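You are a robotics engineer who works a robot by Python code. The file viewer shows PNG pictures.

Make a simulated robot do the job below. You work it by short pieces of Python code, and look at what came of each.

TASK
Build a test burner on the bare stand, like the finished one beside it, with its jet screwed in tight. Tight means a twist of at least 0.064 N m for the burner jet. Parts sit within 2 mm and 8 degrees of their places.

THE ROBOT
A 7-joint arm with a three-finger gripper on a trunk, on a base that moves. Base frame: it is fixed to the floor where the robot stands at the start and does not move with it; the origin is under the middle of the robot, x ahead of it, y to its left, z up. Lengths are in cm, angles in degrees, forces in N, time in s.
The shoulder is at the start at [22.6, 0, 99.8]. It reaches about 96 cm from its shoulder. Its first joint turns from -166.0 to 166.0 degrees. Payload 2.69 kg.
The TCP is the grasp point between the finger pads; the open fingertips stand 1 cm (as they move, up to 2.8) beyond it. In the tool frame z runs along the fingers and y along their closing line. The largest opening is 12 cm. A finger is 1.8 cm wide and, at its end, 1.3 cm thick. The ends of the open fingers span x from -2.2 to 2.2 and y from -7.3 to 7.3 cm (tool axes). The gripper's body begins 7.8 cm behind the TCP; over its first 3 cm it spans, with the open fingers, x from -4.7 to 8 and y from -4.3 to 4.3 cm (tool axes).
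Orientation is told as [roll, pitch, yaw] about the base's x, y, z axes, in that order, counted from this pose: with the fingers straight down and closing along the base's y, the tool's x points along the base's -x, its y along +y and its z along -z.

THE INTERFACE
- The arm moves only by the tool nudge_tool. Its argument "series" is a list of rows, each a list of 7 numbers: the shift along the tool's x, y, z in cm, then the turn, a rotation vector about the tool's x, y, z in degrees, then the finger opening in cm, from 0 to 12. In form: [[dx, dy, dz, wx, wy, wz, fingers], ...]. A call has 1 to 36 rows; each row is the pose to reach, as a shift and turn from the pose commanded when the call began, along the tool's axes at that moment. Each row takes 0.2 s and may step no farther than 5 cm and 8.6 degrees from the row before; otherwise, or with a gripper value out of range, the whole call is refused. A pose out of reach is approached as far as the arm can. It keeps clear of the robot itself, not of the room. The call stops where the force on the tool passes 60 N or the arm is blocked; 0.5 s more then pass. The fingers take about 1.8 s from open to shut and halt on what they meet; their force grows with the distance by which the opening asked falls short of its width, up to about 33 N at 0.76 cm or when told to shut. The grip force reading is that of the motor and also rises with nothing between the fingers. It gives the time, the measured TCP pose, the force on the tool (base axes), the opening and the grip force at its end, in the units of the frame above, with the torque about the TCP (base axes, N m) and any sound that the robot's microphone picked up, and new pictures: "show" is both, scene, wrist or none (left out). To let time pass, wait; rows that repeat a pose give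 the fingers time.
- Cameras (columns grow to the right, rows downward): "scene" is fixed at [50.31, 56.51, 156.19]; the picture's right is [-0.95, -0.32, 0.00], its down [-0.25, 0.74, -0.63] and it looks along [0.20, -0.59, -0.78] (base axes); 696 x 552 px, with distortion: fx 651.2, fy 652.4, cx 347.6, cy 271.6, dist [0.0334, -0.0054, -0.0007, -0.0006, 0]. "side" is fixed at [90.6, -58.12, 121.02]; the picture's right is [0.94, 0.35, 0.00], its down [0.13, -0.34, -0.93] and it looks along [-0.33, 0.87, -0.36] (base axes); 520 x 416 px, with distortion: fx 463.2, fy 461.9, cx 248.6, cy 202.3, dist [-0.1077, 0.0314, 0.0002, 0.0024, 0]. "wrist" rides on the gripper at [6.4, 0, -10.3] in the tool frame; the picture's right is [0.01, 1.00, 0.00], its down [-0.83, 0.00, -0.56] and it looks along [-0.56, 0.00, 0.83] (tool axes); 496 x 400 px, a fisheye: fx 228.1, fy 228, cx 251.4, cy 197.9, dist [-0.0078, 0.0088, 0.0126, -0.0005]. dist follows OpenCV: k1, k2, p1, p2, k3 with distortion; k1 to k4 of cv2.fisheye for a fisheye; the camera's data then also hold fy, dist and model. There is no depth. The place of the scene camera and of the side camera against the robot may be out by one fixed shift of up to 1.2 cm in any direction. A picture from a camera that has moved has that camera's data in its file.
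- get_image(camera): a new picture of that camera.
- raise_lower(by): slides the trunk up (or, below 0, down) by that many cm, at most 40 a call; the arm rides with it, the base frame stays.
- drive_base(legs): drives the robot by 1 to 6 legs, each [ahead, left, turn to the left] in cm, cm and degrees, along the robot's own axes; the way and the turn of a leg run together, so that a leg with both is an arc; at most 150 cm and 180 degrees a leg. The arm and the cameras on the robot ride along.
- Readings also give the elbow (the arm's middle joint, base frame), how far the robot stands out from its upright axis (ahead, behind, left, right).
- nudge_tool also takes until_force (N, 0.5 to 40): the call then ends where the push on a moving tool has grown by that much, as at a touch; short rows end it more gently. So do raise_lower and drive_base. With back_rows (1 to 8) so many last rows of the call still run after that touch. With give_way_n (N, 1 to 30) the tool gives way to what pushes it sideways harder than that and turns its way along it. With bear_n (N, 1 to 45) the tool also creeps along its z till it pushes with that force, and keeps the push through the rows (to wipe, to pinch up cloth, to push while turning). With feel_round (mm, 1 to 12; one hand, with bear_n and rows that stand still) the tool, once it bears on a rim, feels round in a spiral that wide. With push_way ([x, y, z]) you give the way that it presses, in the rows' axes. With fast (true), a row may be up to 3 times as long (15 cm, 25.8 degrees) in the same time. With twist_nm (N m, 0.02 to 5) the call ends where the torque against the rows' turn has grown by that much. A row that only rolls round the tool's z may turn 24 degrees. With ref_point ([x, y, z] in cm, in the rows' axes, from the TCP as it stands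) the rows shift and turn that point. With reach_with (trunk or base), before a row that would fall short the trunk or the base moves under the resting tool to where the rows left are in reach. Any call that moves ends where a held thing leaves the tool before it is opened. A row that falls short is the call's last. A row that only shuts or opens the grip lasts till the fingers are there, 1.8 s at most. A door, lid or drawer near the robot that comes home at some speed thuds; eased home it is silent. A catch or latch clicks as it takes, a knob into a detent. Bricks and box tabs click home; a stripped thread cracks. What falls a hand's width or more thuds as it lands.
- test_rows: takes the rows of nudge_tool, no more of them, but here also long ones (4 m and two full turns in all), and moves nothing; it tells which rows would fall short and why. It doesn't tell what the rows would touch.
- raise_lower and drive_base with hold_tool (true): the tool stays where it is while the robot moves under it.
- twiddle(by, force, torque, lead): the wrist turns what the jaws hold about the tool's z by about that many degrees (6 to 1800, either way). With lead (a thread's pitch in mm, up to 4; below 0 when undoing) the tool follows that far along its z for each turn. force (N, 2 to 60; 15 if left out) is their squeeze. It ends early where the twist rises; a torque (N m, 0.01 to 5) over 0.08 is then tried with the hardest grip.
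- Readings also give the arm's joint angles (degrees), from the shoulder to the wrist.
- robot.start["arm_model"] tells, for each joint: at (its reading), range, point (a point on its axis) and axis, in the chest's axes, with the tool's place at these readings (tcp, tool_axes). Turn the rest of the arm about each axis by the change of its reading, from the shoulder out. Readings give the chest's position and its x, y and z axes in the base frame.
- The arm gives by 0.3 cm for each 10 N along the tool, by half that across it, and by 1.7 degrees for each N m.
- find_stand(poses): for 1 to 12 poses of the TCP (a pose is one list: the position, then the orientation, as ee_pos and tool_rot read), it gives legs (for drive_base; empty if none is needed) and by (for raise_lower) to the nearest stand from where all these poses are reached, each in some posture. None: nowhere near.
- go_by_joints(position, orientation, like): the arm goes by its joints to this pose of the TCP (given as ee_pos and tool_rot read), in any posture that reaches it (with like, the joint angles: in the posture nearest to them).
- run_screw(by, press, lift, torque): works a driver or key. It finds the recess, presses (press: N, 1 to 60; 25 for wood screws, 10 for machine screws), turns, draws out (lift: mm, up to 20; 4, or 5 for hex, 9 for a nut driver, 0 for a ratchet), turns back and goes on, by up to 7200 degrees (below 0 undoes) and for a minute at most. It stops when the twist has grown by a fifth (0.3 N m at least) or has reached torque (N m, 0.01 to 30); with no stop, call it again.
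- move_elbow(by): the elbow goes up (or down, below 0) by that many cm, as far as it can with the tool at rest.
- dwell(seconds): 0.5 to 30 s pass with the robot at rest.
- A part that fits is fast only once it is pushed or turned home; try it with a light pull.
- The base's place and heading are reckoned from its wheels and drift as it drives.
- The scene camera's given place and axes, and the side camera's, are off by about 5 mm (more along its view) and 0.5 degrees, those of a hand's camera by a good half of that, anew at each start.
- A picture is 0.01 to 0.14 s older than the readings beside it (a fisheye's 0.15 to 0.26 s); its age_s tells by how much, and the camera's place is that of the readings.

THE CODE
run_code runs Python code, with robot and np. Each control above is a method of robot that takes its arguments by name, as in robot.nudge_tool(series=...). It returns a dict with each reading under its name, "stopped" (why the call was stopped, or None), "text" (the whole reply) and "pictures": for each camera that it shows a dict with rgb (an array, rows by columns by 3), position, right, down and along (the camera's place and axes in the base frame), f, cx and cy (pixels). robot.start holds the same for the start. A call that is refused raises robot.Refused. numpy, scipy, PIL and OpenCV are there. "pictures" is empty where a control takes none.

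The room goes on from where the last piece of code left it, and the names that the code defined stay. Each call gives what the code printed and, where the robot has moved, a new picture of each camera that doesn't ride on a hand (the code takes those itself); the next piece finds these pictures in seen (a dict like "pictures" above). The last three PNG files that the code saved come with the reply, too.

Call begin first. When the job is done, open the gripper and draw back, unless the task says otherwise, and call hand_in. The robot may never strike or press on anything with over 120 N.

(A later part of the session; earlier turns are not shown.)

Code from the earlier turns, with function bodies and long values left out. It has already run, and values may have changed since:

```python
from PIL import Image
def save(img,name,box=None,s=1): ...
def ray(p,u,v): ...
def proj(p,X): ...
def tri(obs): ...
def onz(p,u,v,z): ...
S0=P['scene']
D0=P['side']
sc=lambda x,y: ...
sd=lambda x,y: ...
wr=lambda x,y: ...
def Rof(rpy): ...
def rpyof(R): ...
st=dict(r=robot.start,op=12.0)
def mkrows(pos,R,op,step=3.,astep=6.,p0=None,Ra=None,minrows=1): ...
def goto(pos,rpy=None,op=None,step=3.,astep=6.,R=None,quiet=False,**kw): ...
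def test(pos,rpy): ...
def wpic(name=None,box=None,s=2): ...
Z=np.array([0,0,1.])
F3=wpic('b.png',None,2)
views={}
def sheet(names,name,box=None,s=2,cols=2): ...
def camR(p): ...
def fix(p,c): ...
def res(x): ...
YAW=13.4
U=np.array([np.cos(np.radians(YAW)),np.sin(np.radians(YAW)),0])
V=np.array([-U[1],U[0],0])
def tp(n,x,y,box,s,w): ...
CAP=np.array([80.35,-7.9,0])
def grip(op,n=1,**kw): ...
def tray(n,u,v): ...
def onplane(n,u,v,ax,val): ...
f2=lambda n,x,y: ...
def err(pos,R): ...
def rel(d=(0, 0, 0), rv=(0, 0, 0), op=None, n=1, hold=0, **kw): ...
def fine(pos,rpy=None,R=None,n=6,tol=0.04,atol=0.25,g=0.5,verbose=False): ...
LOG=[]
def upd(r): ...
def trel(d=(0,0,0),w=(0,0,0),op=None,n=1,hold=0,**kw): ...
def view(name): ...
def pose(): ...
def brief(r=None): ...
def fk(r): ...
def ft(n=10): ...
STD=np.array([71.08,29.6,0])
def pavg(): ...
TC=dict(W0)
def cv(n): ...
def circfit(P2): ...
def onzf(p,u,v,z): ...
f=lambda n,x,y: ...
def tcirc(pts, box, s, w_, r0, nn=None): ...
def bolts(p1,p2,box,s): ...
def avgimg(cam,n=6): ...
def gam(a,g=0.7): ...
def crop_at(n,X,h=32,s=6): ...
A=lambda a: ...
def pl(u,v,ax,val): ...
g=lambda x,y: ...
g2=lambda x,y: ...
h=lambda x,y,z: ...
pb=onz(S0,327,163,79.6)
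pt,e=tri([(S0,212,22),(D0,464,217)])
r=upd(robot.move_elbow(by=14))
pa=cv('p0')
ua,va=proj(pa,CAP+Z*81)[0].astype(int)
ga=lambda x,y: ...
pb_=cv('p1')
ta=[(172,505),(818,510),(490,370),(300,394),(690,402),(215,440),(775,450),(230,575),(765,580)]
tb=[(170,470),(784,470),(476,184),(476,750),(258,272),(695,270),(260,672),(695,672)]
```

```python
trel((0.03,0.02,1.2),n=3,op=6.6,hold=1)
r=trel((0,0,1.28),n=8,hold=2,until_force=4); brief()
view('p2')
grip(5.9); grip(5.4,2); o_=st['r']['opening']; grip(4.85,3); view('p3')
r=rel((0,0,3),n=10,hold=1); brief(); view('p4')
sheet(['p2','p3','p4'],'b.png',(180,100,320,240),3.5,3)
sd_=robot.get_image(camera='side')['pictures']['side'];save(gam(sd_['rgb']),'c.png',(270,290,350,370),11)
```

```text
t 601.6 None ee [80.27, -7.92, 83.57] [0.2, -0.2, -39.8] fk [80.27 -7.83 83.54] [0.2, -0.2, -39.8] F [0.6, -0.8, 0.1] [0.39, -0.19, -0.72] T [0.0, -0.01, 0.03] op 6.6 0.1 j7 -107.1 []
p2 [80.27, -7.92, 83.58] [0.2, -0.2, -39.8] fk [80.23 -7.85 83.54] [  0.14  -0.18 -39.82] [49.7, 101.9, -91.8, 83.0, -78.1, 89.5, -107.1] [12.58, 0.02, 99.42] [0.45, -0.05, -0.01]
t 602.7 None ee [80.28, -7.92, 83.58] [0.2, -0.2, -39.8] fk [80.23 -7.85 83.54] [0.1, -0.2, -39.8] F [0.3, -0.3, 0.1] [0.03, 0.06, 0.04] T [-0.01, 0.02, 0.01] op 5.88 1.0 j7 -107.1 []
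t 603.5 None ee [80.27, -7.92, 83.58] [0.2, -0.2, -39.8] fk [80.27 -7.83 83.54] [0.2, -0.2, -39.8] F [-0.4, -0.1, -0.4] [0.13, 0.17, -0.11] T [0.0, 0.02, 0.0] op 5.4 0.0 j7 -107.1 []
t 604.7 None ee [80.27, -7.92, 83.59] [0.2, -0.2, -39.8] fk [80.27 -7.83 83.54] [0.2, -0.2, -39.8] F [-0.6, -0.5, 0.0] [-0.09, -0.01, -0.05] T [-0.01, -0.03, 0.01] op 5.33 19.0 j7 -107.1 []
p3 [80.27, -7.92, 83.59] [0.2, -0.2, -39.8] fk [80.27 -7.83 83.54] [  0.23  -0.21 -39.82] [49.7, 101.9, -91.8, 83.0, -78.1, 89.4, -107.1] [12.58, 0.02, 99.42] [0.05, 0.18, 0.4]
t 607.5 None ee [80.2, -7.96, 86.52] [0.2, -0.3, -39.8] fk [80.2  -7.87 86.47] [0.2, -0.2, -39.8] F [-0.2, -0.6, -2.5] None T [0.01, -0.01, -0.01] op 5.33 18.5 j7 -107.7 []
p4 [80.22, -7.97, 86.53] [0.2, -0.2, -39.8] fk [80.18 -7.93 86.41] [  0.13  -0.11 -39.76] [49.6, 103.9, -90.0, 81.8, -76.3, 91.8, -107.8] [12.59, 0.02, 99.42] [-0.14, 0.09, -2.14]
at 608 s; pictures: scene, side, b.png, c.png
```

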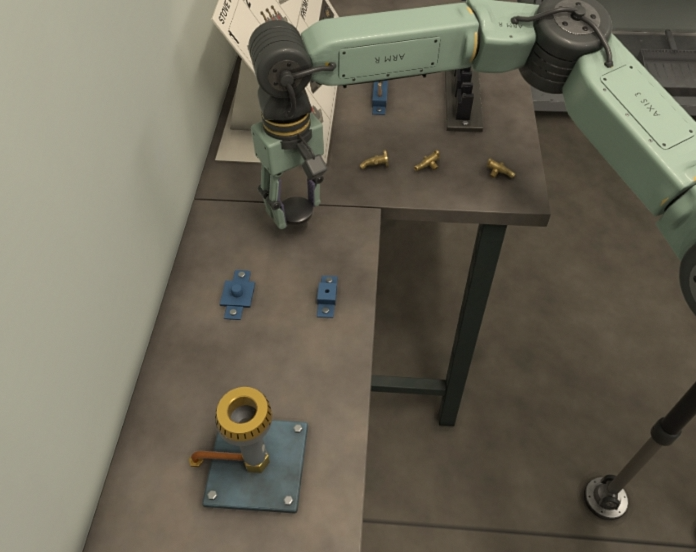

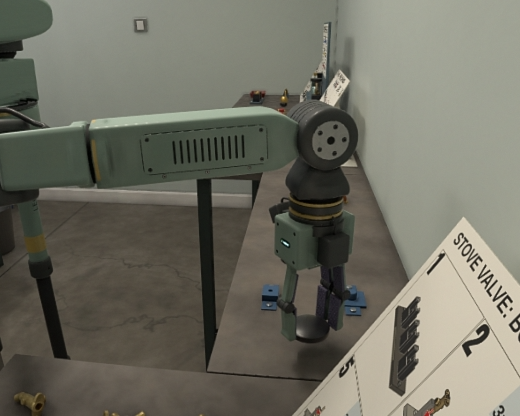

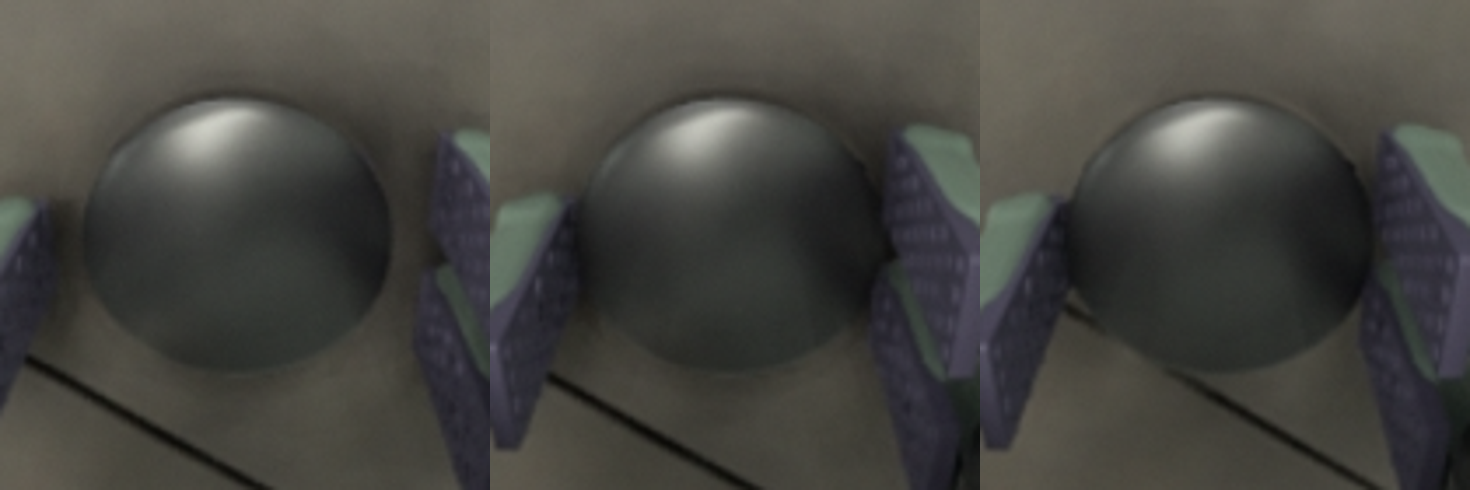

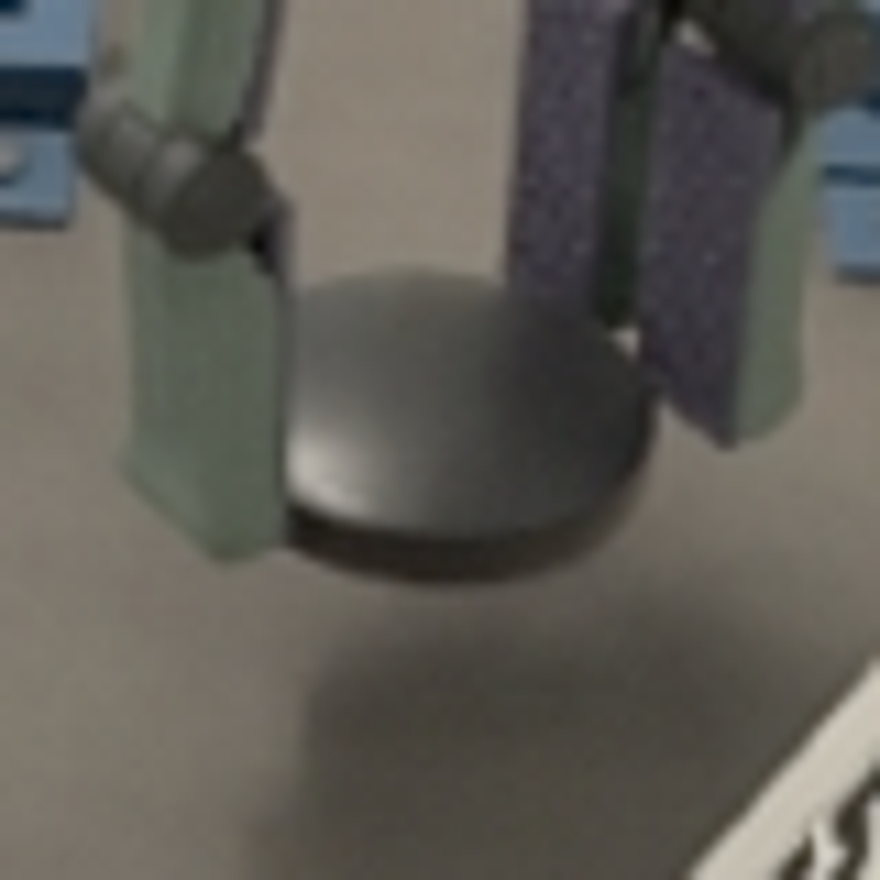

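```python
goto(CAP-4*U+4*V+Z*101.5,(0,0,-40),quiet=True,step=2)
goto(STD+Z*101.5,(0,0,-16.6),quiet=True,step=2)
STD=np.array([71.07,29.59,0])
e,a=err(STD+Z*100.3,Rof((0,0,-16.6)));rel(e,a*.7,n=3,hold=2)
view('p5')
save(gam(views['p5']['rgb']),'b.png',(180,80,320,220),7)
sd_=robot.get_image(camera='side')['pictures']['side'];save(gam(sd_['rgb']),'c.png',(280,130,340,200),12)
```

```text
p5 [71.2, 29.65, 100.26] [-0.2, 0.2, -16.5] fk [ 71.16  29.6  100.16] [ -0.24   0.14 -16.59] [8.9, 115.9, -85.3, 73.2, -66.0, 101.6, -95.6] [12.59, 0.02, 99.47] [-0.05, 0.2, -2.04]
at 616 s; pictures: scene, side, b.png, c.png
```

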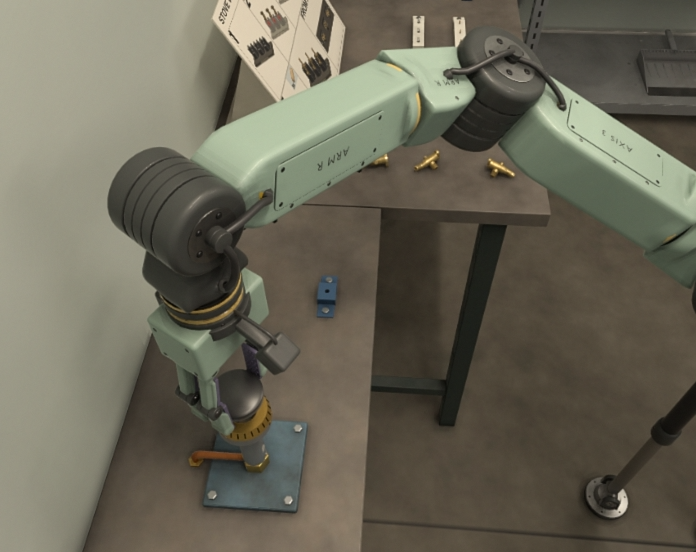

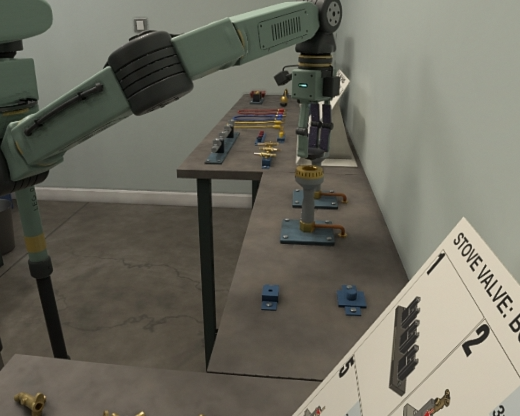

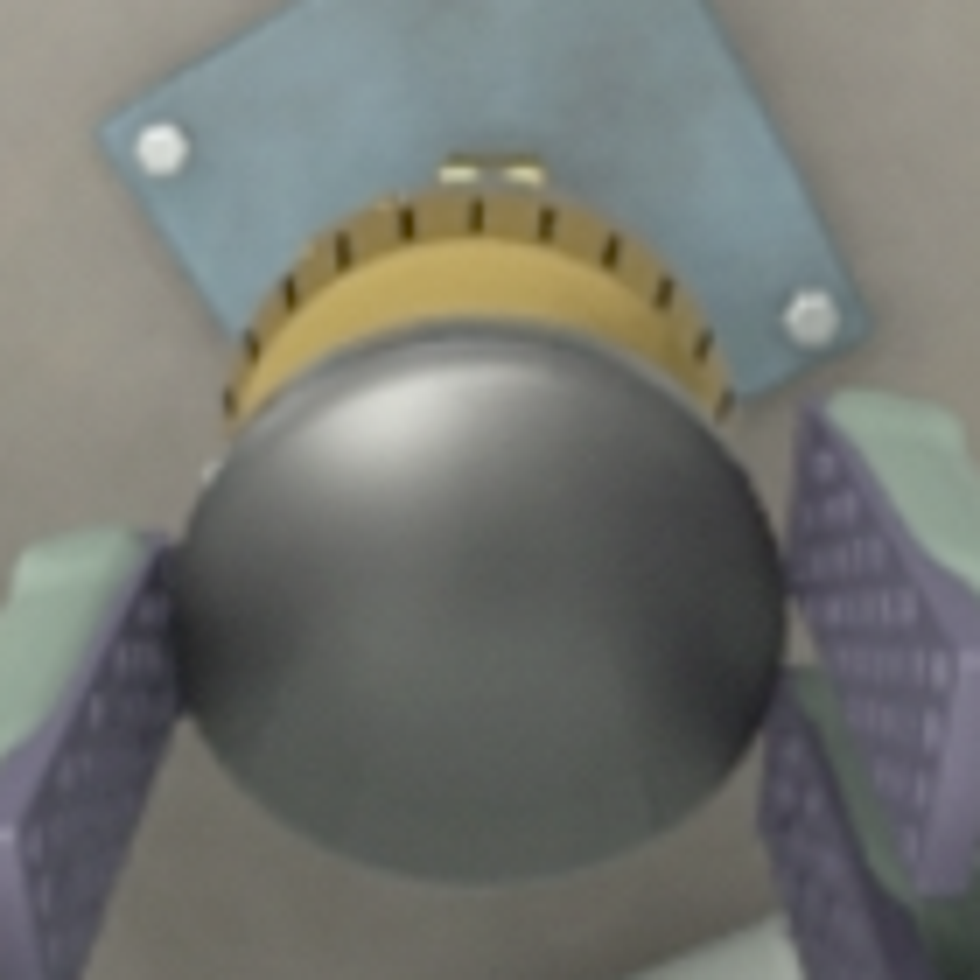

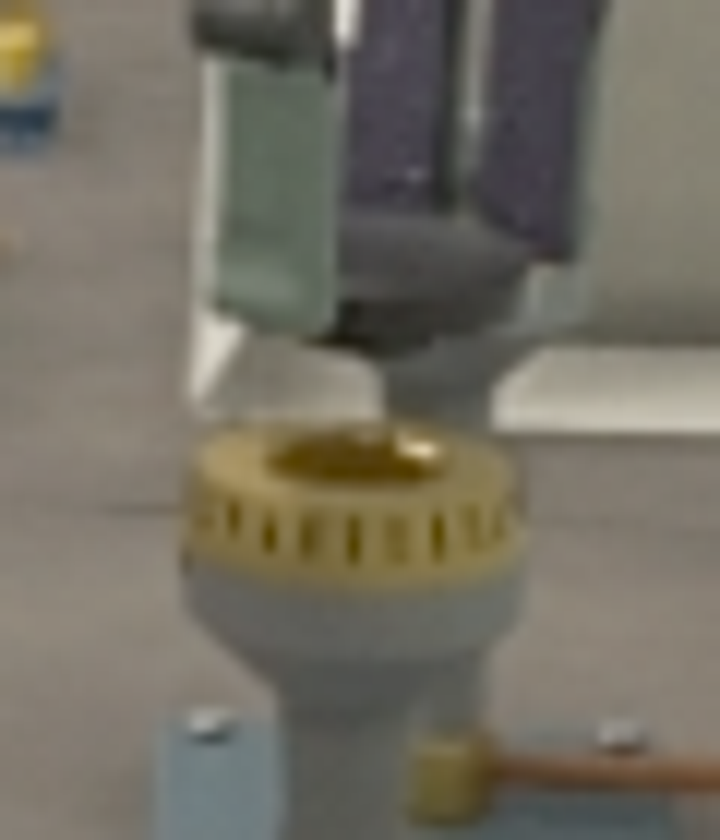

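```python
oc=tcirc([(172,610),(786,608),(480,330),(480,887),(262,415),(698,415),(262,805),(695,808)],(180,80),7,(980,980),2.74);print('cap',oc)
for z in (5.7,5.9,6.1):
    c,r_,s_=circfit([h(*q,z) for q in [(478,238),(408,245),(547,246),(345,272),(609,272),(295,312),(661,311),(257,362),(699,361),(236,415),(720,415)]]);print(z,c.round(2),round(r_,2),round(s_,3))
c,_,_=circfit([h(*q,5.9) for q in [(478,238),(408,245),(547,246),(345,272),(609,272),(295,312),(661,311),(257,362),(699,361),(236,415),(720,415)]])
d=np.clip(c-oc['c'][:2],-0.2,0.2);print(d)
r=trel((d[0],d[1],1.9),n=10,hold=2,until_force=3); brief()
view('p6')
save(gam(views['p6']['rgb']),'b.png',(180,80,320,220),7)
sd_=robot.get_image(camera='side')['pictures']['side'];save(gam(sd_['rgb']),'c.png',(280,130,340,200),12)
```

```text
cap {'c': array([ 0.044, -0.039,  2.269]), 'sd': np.float64(0.015)}
5.7 [ 0.16 -0.08] 2.67 0.006
5.9 [ 0.08 -0.08] 2.7 0.006
6.1 [ 0.   -0.08] 2.74 0.006
[ 0.03681278 -0.03871823]
t 618.4 None ee [71.1, 29.59, 98.46] [-0.3, 0.2, -16.5] fk [71.15 29.51 98.26] [-0.2, 0.1, -16.6] F [-0.1, 0.1, -1.6] [-0.43, 0.1, -2.28] T [-0.02, -0.01, 0.01] op 5.33 18.7 j7 -94.7 []
p6 [71.09, 29.59, 98.48] [-0.2, 0.2, -16.5] fk [71.15 29.51 98.26] [ -0.21   0.1  -16.63] [9.8, 114.6, -85.9, 75.6, -66.8, 99.8, -94.7] [12.59, 0.02, 99.47] [-0.02, 0.4, -1.29]
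at 619 s; pictures: scene, side, b.png, c.png
```

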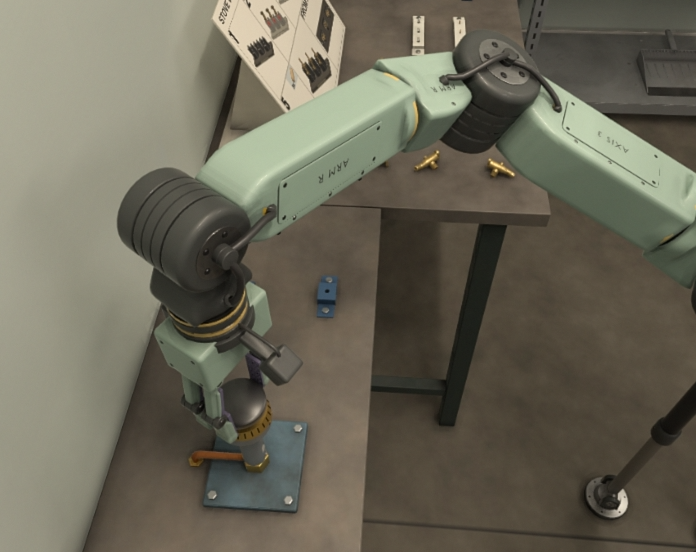

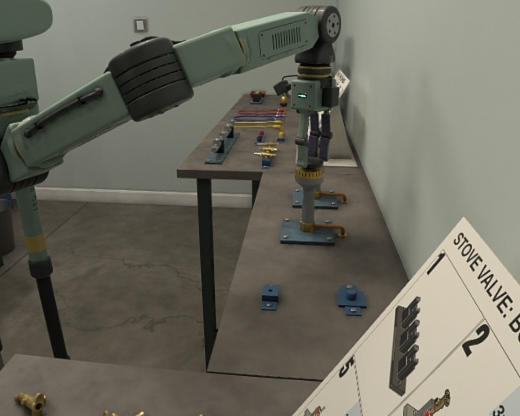

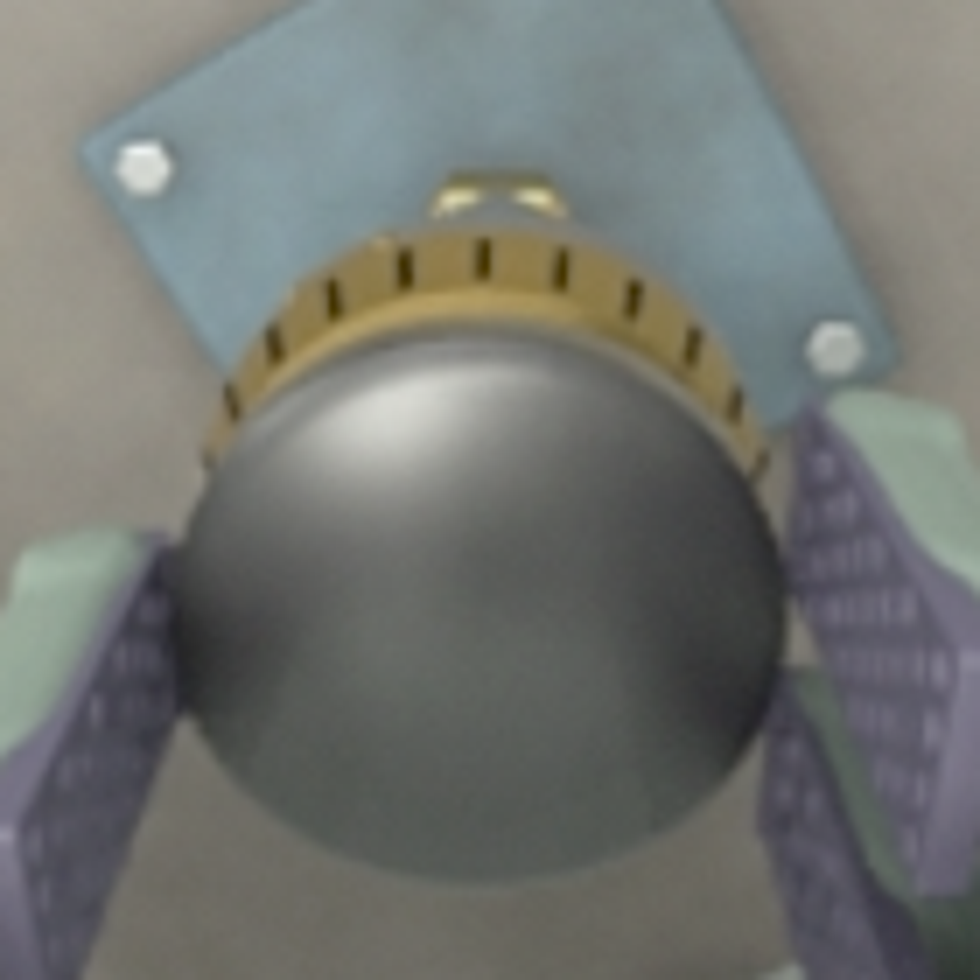

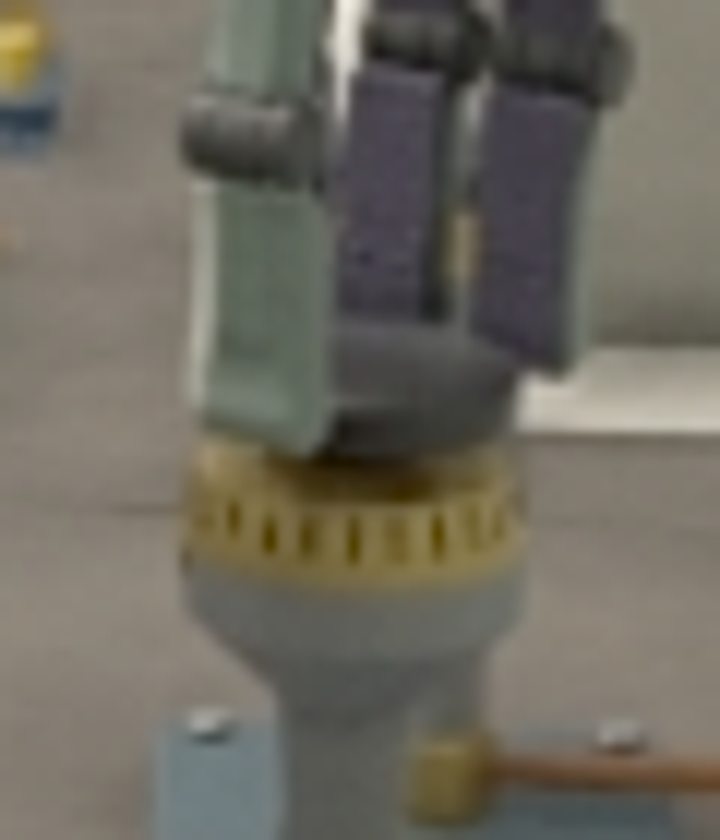

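```python
r=trel((0,0.02,1.8),n=30,until_force=4.5); brief()
view('p7')
save(gam(views['p7']['rgb']),'b.png',(180,80,320,220),7)
sd_=robot.get_image(camera='side')['pictures']['side'];save(gam(sd_['rgb']),'c.png',(280,130,340,200),12)
```

```text
t 623.2 stopped in row 19: the force on the tool changed by as much as was asked; the commanded pose now lies on the row's line, as far along as the tool got ee [70.93, 29.62, 97.52] [-0.2, 0.2, -16.5] fk [71.03 29.59 97.46] [-0.2, 0.1, -16.5] F [0.4, 0.0, 2.2] None T [0.05, -0.03, 0.0] op 5.33 18.4 j7 -94.2 []
p7 [70.93, 29.62, 97.52] [-0.2, 0.2, -16.5] fk [71.03 29.59 97.46] [ -0.17   0.06 -16.52] [10.1, 114.0, -86.2, 76.8, -67.2, 98.9, -94.2] [12.58, 0.02, 99.47] [0.5, -0.39, 0.2]
at 624 s; pictures: scene, side, b.png, c.png
```

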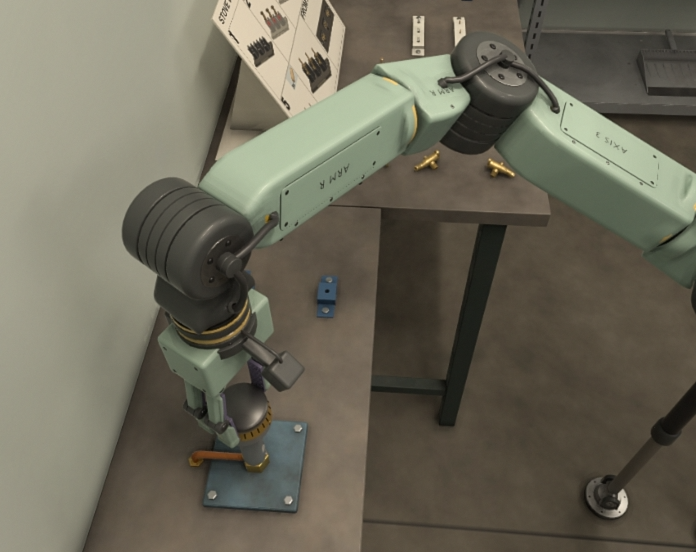

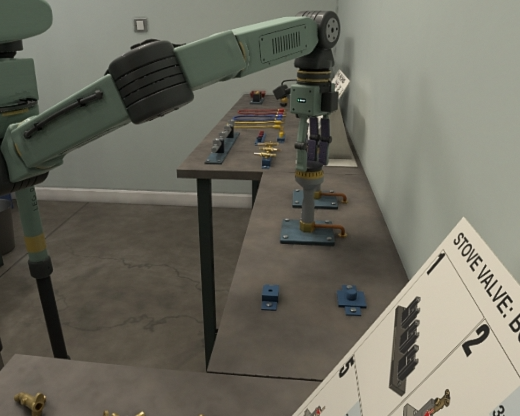

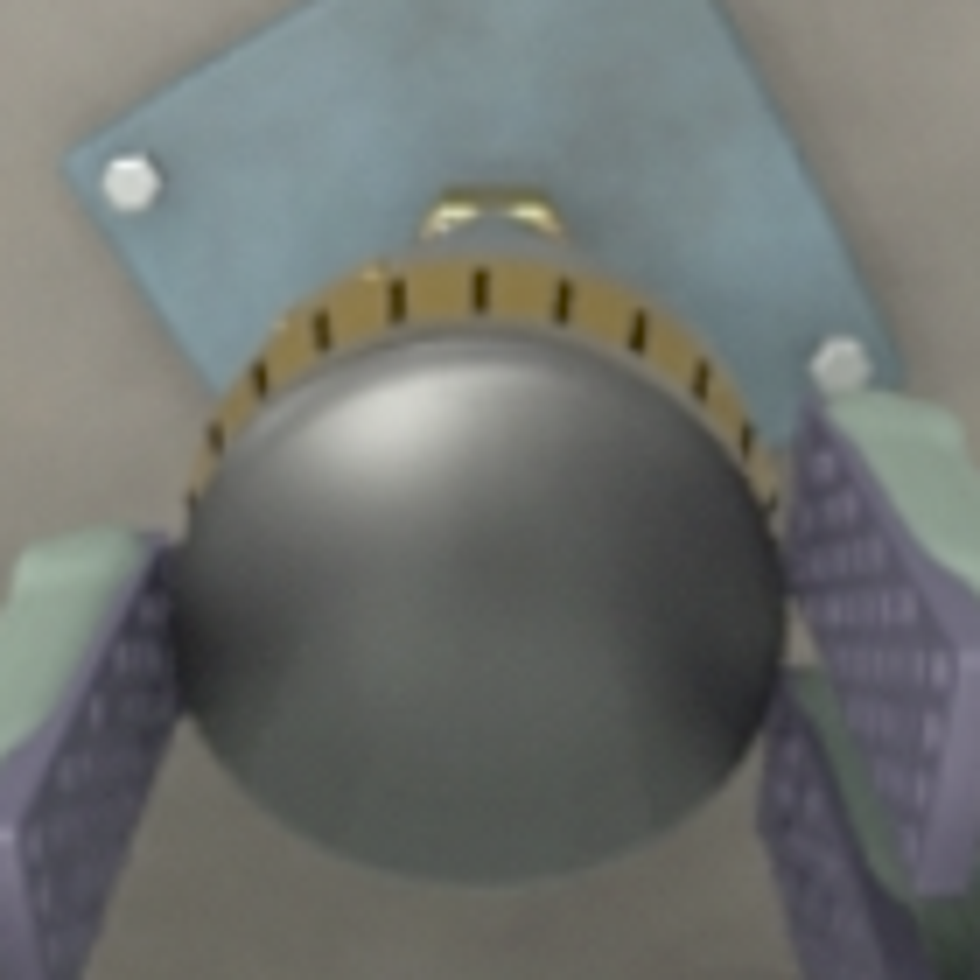

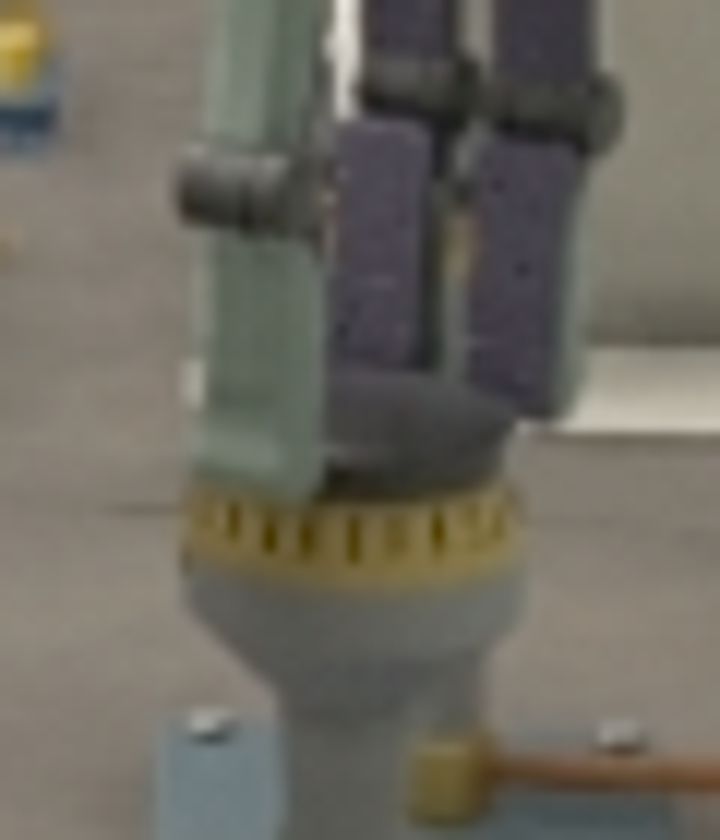

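```python
grip(6.0,2); grip(8.0,1); view('p8')
rel((0,0,4.5),n=4)
goto(STD+Z*102,(0,0,YAW),quiet=True); view('p9')
goto(STD-9*U+Z*102,(0,0,YAW),op=12,quiet=True)
goto(STD-9*U+Z*93,(0,-35,YAW),quiet=True); view('p10')
goto(STD-7*U+Z*94,(0,-50,YAW),quiet=True); view('p11'); print(st['r']['elbow'])
sheet(['F3','p10'],'b.png',(195,90,295,270),6,2)
sheet(['p8','p9'],'a.png',(170,80,330,240),4.5,2)
save(gam(views['p11']['rgb']),'c.png',None,2.4)
```

```text
t 624.9 None ee [70.93, 29.62, 97.51] [-0.2, 0.2, -16.5] fk [71.03 29.59 97.46] [-0.2, 0.1, -16.5] F [-0.7, -0.6, 0.1] [-0.14, -0.04, -0.05] T [0.01, -0.05, 0.02] op 6.03 0.1 j7 -94.2 []
t 625.7 None ee [70.93, 29.62, 97.52] [-0.2, 0.2, -16.5] fk [71.03 29.59 97.46] [-0.2, 0.1, -16.5] F [0.9, 0.0, -0.4] [-0.15, 0.22, -0.01] T [-0.01, 0.01, -0.03] op 8.0 0.1 j7 -94.2 []
p8 [70.93, 29.62, 97.51] [-0.2, 0.2, -16.5] fk [71.03 29.59 97.46] [ -0.17   0.06 -16.52] [10.1, 114.0, -86.2, 76.8, -67.2, 98.9, -94.2] [12.58, 0.02, 99.47] [0.0, -0.27, 0.27]
p9 [71.21, 29.52, 102.08] [0.0, 0.1, 13.3] fk [ 71.1   29.62 102.07] [-0.04  0.09 13.35] [7.9, 114.6, -81.2, 71.2, -68.7, 105.5, -125.2] [12.58, 0.02, 99.47] [0.04, 0.04, 0.07]
p10 [62.06, 27.73, 92.98] [0.2, -34.8, 13.4] fk [62.07 27.69 92.71] [  0.11 -34.78  13.48] [25.4, 110.3, -77.7, 127.4, -101.4, 87.5, -88.2] [12.63, -0.06, 99.59] [-0.41, -0.23, 0.13]
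p11 [64.06, 27.86, 94.21] [0.0, -50.1, 13.6] fk [64.11 27.94 94.  ] [ -0.1  -50.12  13.73] [25.5, 108.5, -79.9, 133.2, -119.6, 90.1, -82.8] [12.62, 0.07, 99.42] [-0.44, -0.13, -0.33]
[54.51, -11.38, 111.64]
at 634 s; pictures: scene, side, b.png, a.png, c.png
```

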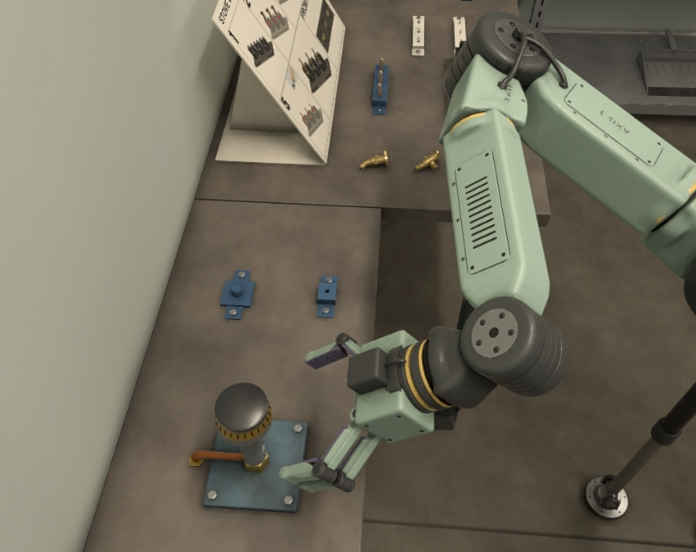

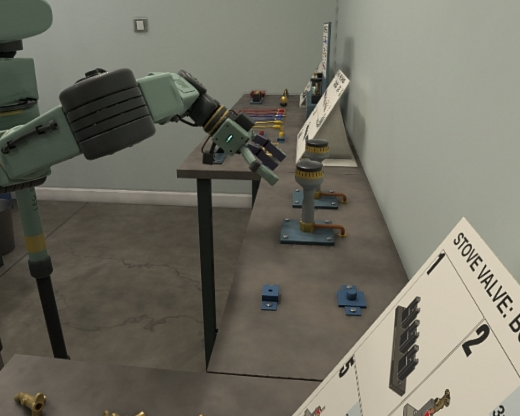

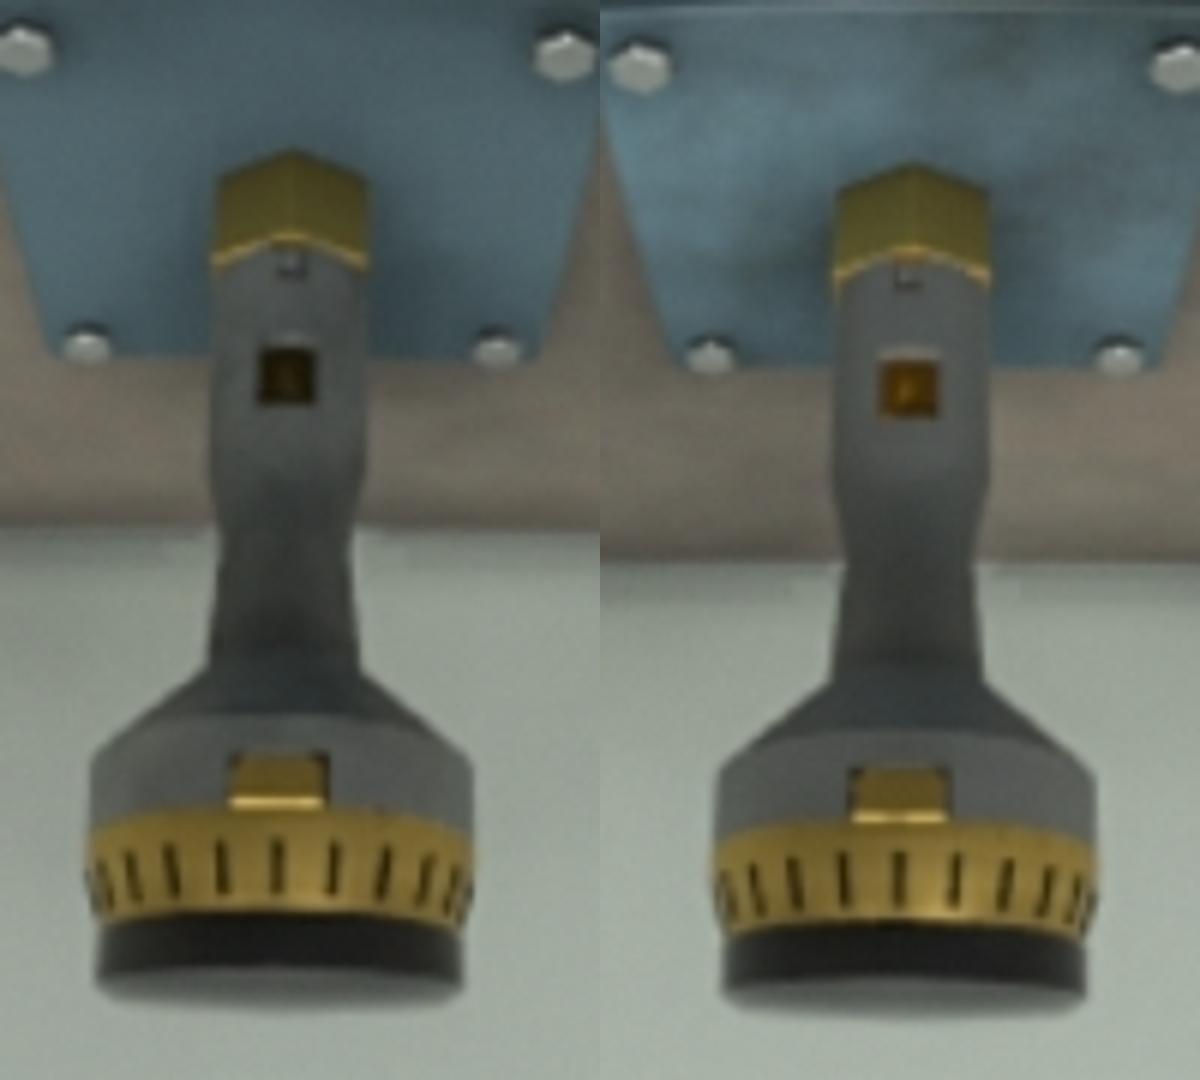

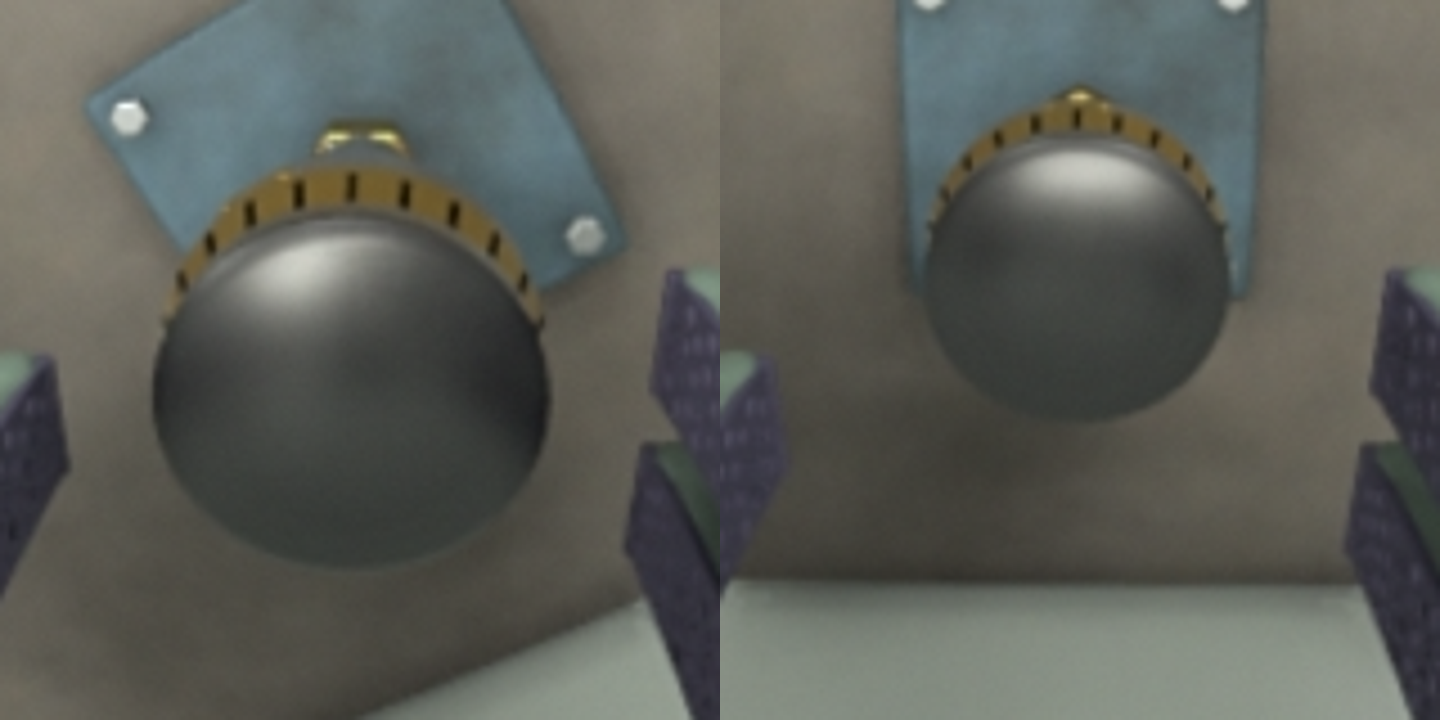

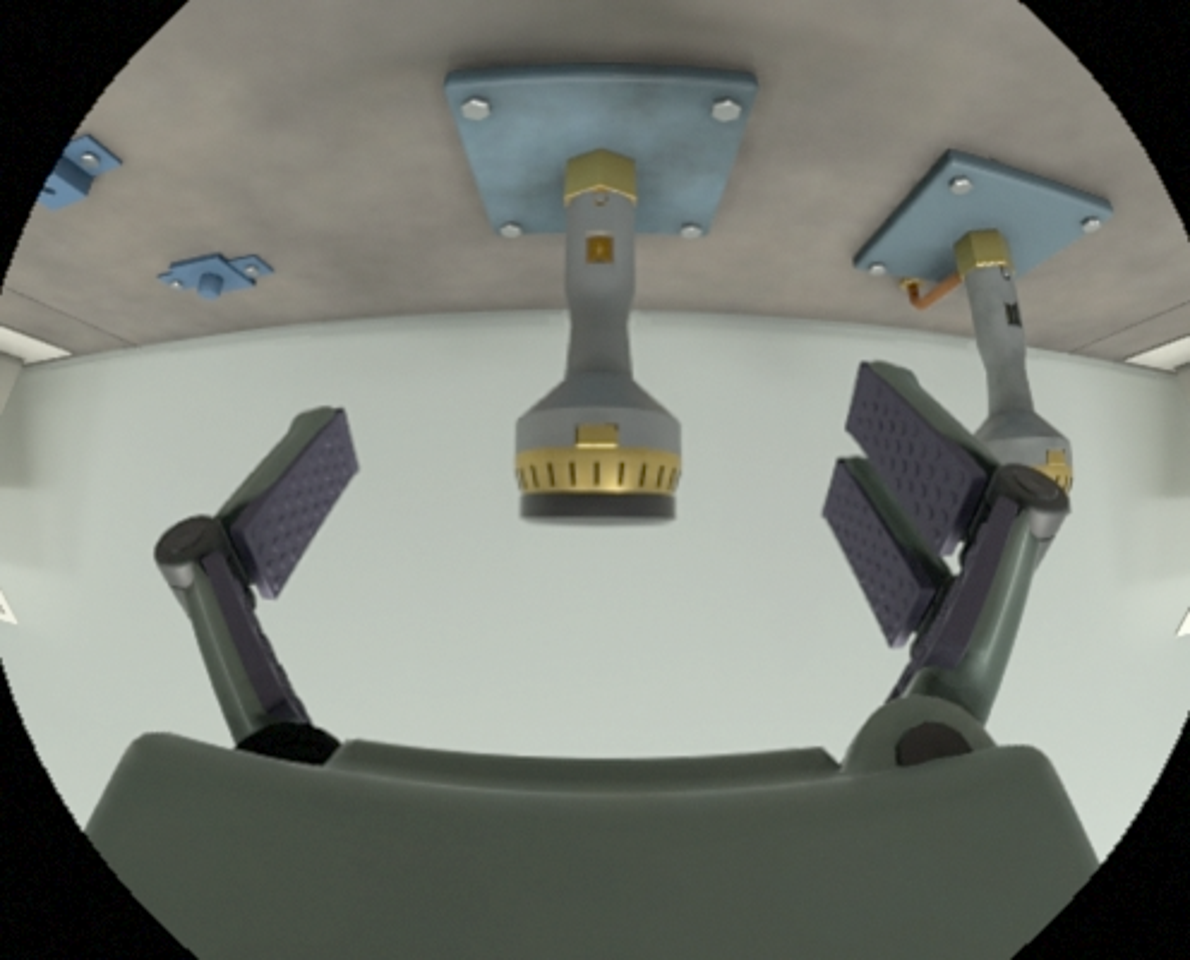

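```python
goto(STD-12*U+Z*100,(0,-30,YAW),quiet=True)
goto((48,17,106),(0,0,0),op=12)
upd(robot.dwell(seconds=2))
s1=robot.get_image(camera='scene')['pictures']['scene']['rgb'];d1=robot.get_image(camera='side')['pictures']['side']['rgb']
o=Image.new('RGB',(1392,552+416));o.paste(Image.fromarray(S0['rgb']),(0,0));o.paste(Image.fromarray(s1),(696,0));o.paste(Image.fromarray(D0['rgb']),(0,552));o.paste(Image.fromarray(d1),(696,552));o.save('a.png')
save(gam(avgimg('side')),'b.png',(270,130,360,250),8)
print([ (r['t'],k,r[k]) for r in LOG for k in r if 'sound' in k.lower() or 'heard' in k.lower()], max(np.linalg.norm(r['wrist_force']) for r in LOG))
```

```text
t 637.4 None ee [48.24, 16.88, 105.99] [-0.3, -0.4, -0.1] fk [ 48.25  16.95 105.99] [-0.3, -0.4, -0.0] F [-0.1, 0.6, 0.1] None T [-0.01, -0.01, 0.01] op 12.01 0.1 j7 -79.0 []
[] 7.45385806143369
at 639 s; pictures: scene, side, a.png, b.png
```

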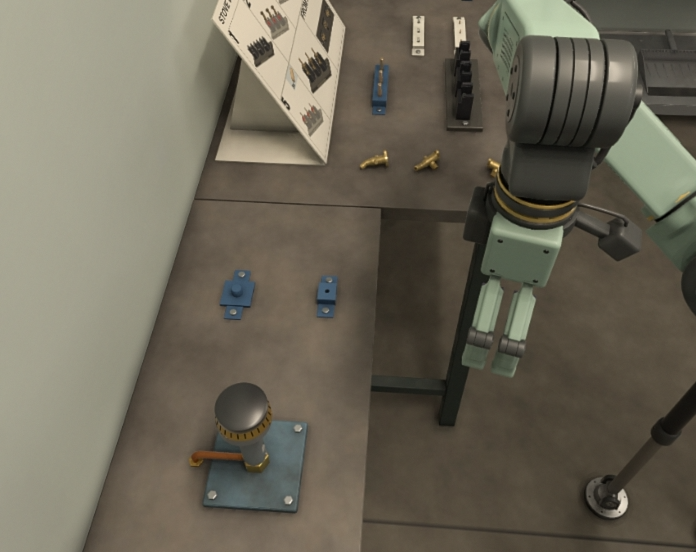

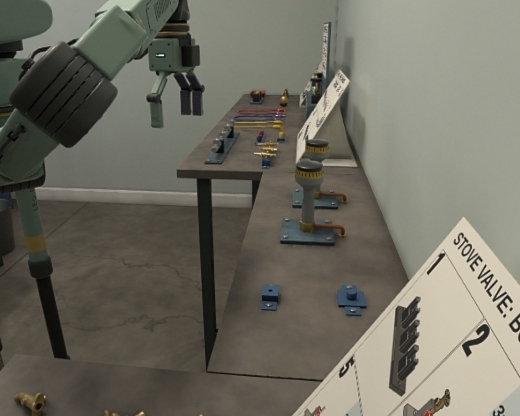

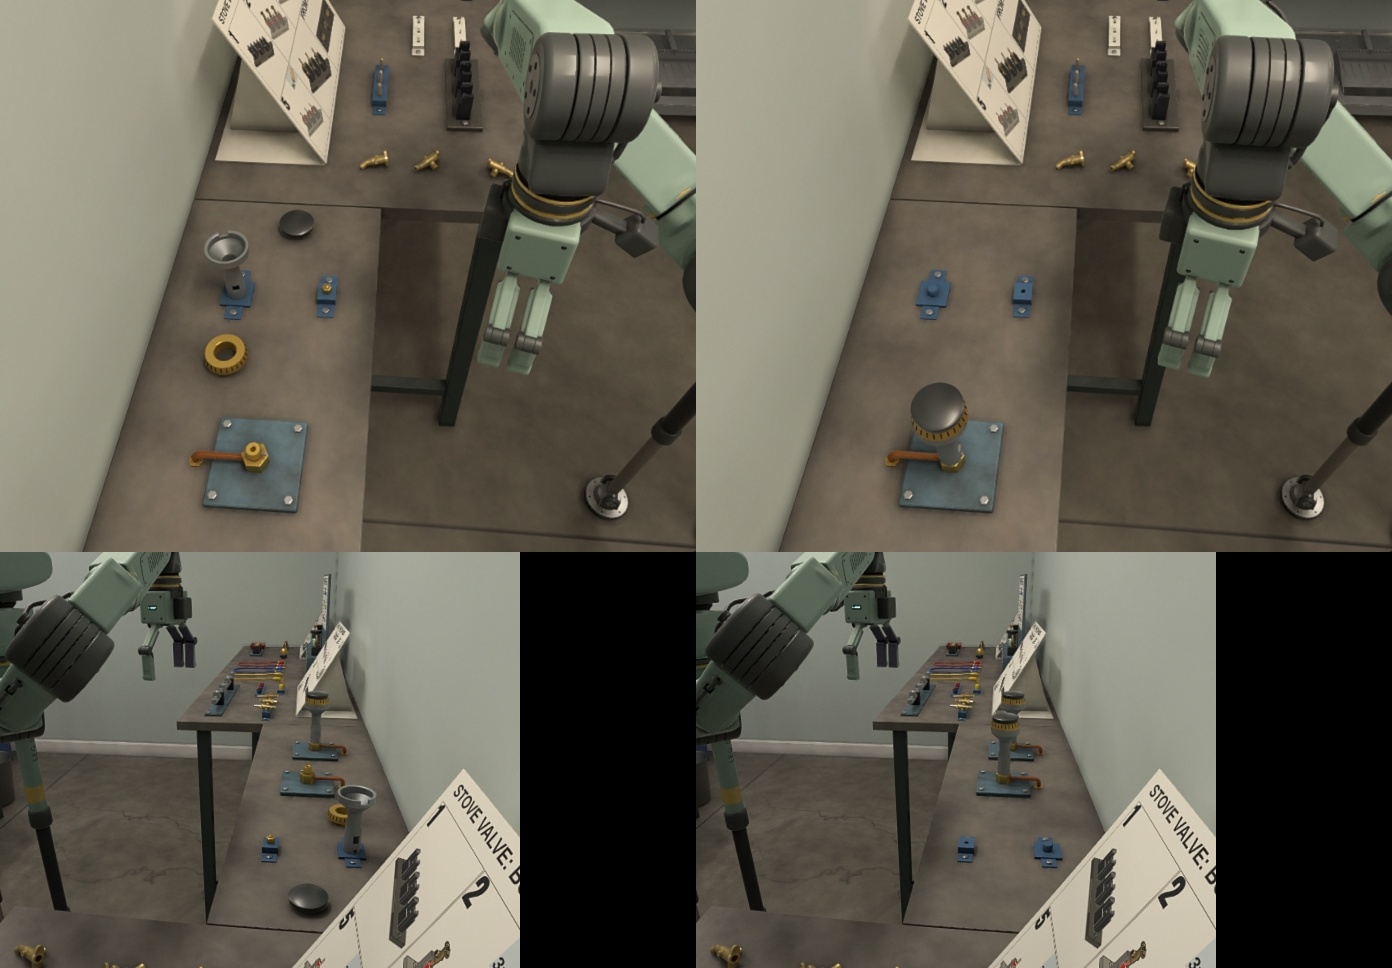

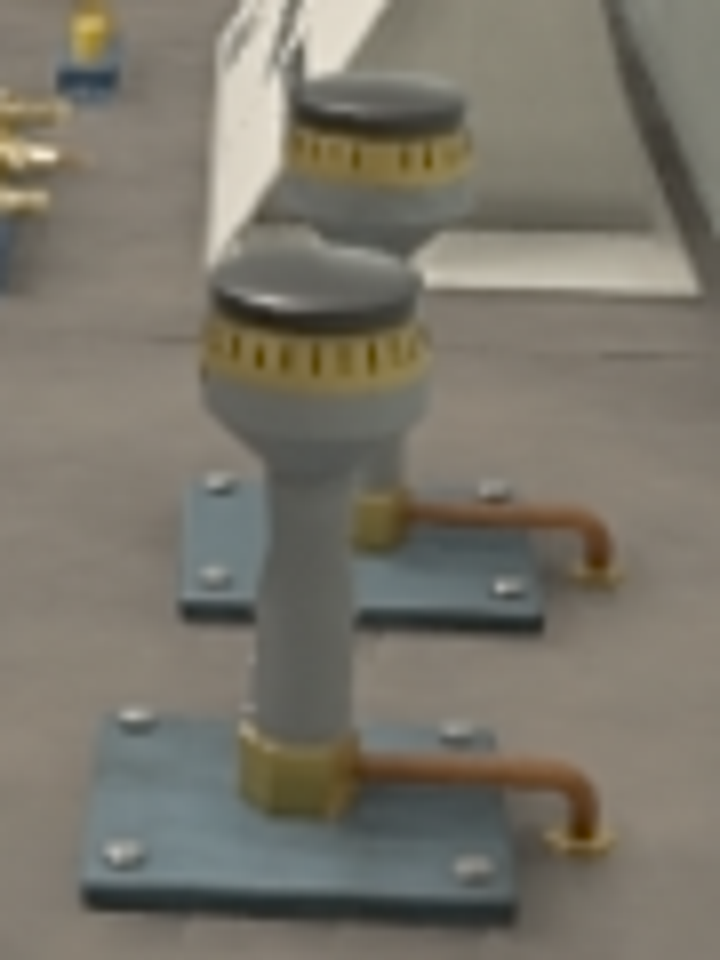

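Request:
hand_in()

```text
Handed in.
```

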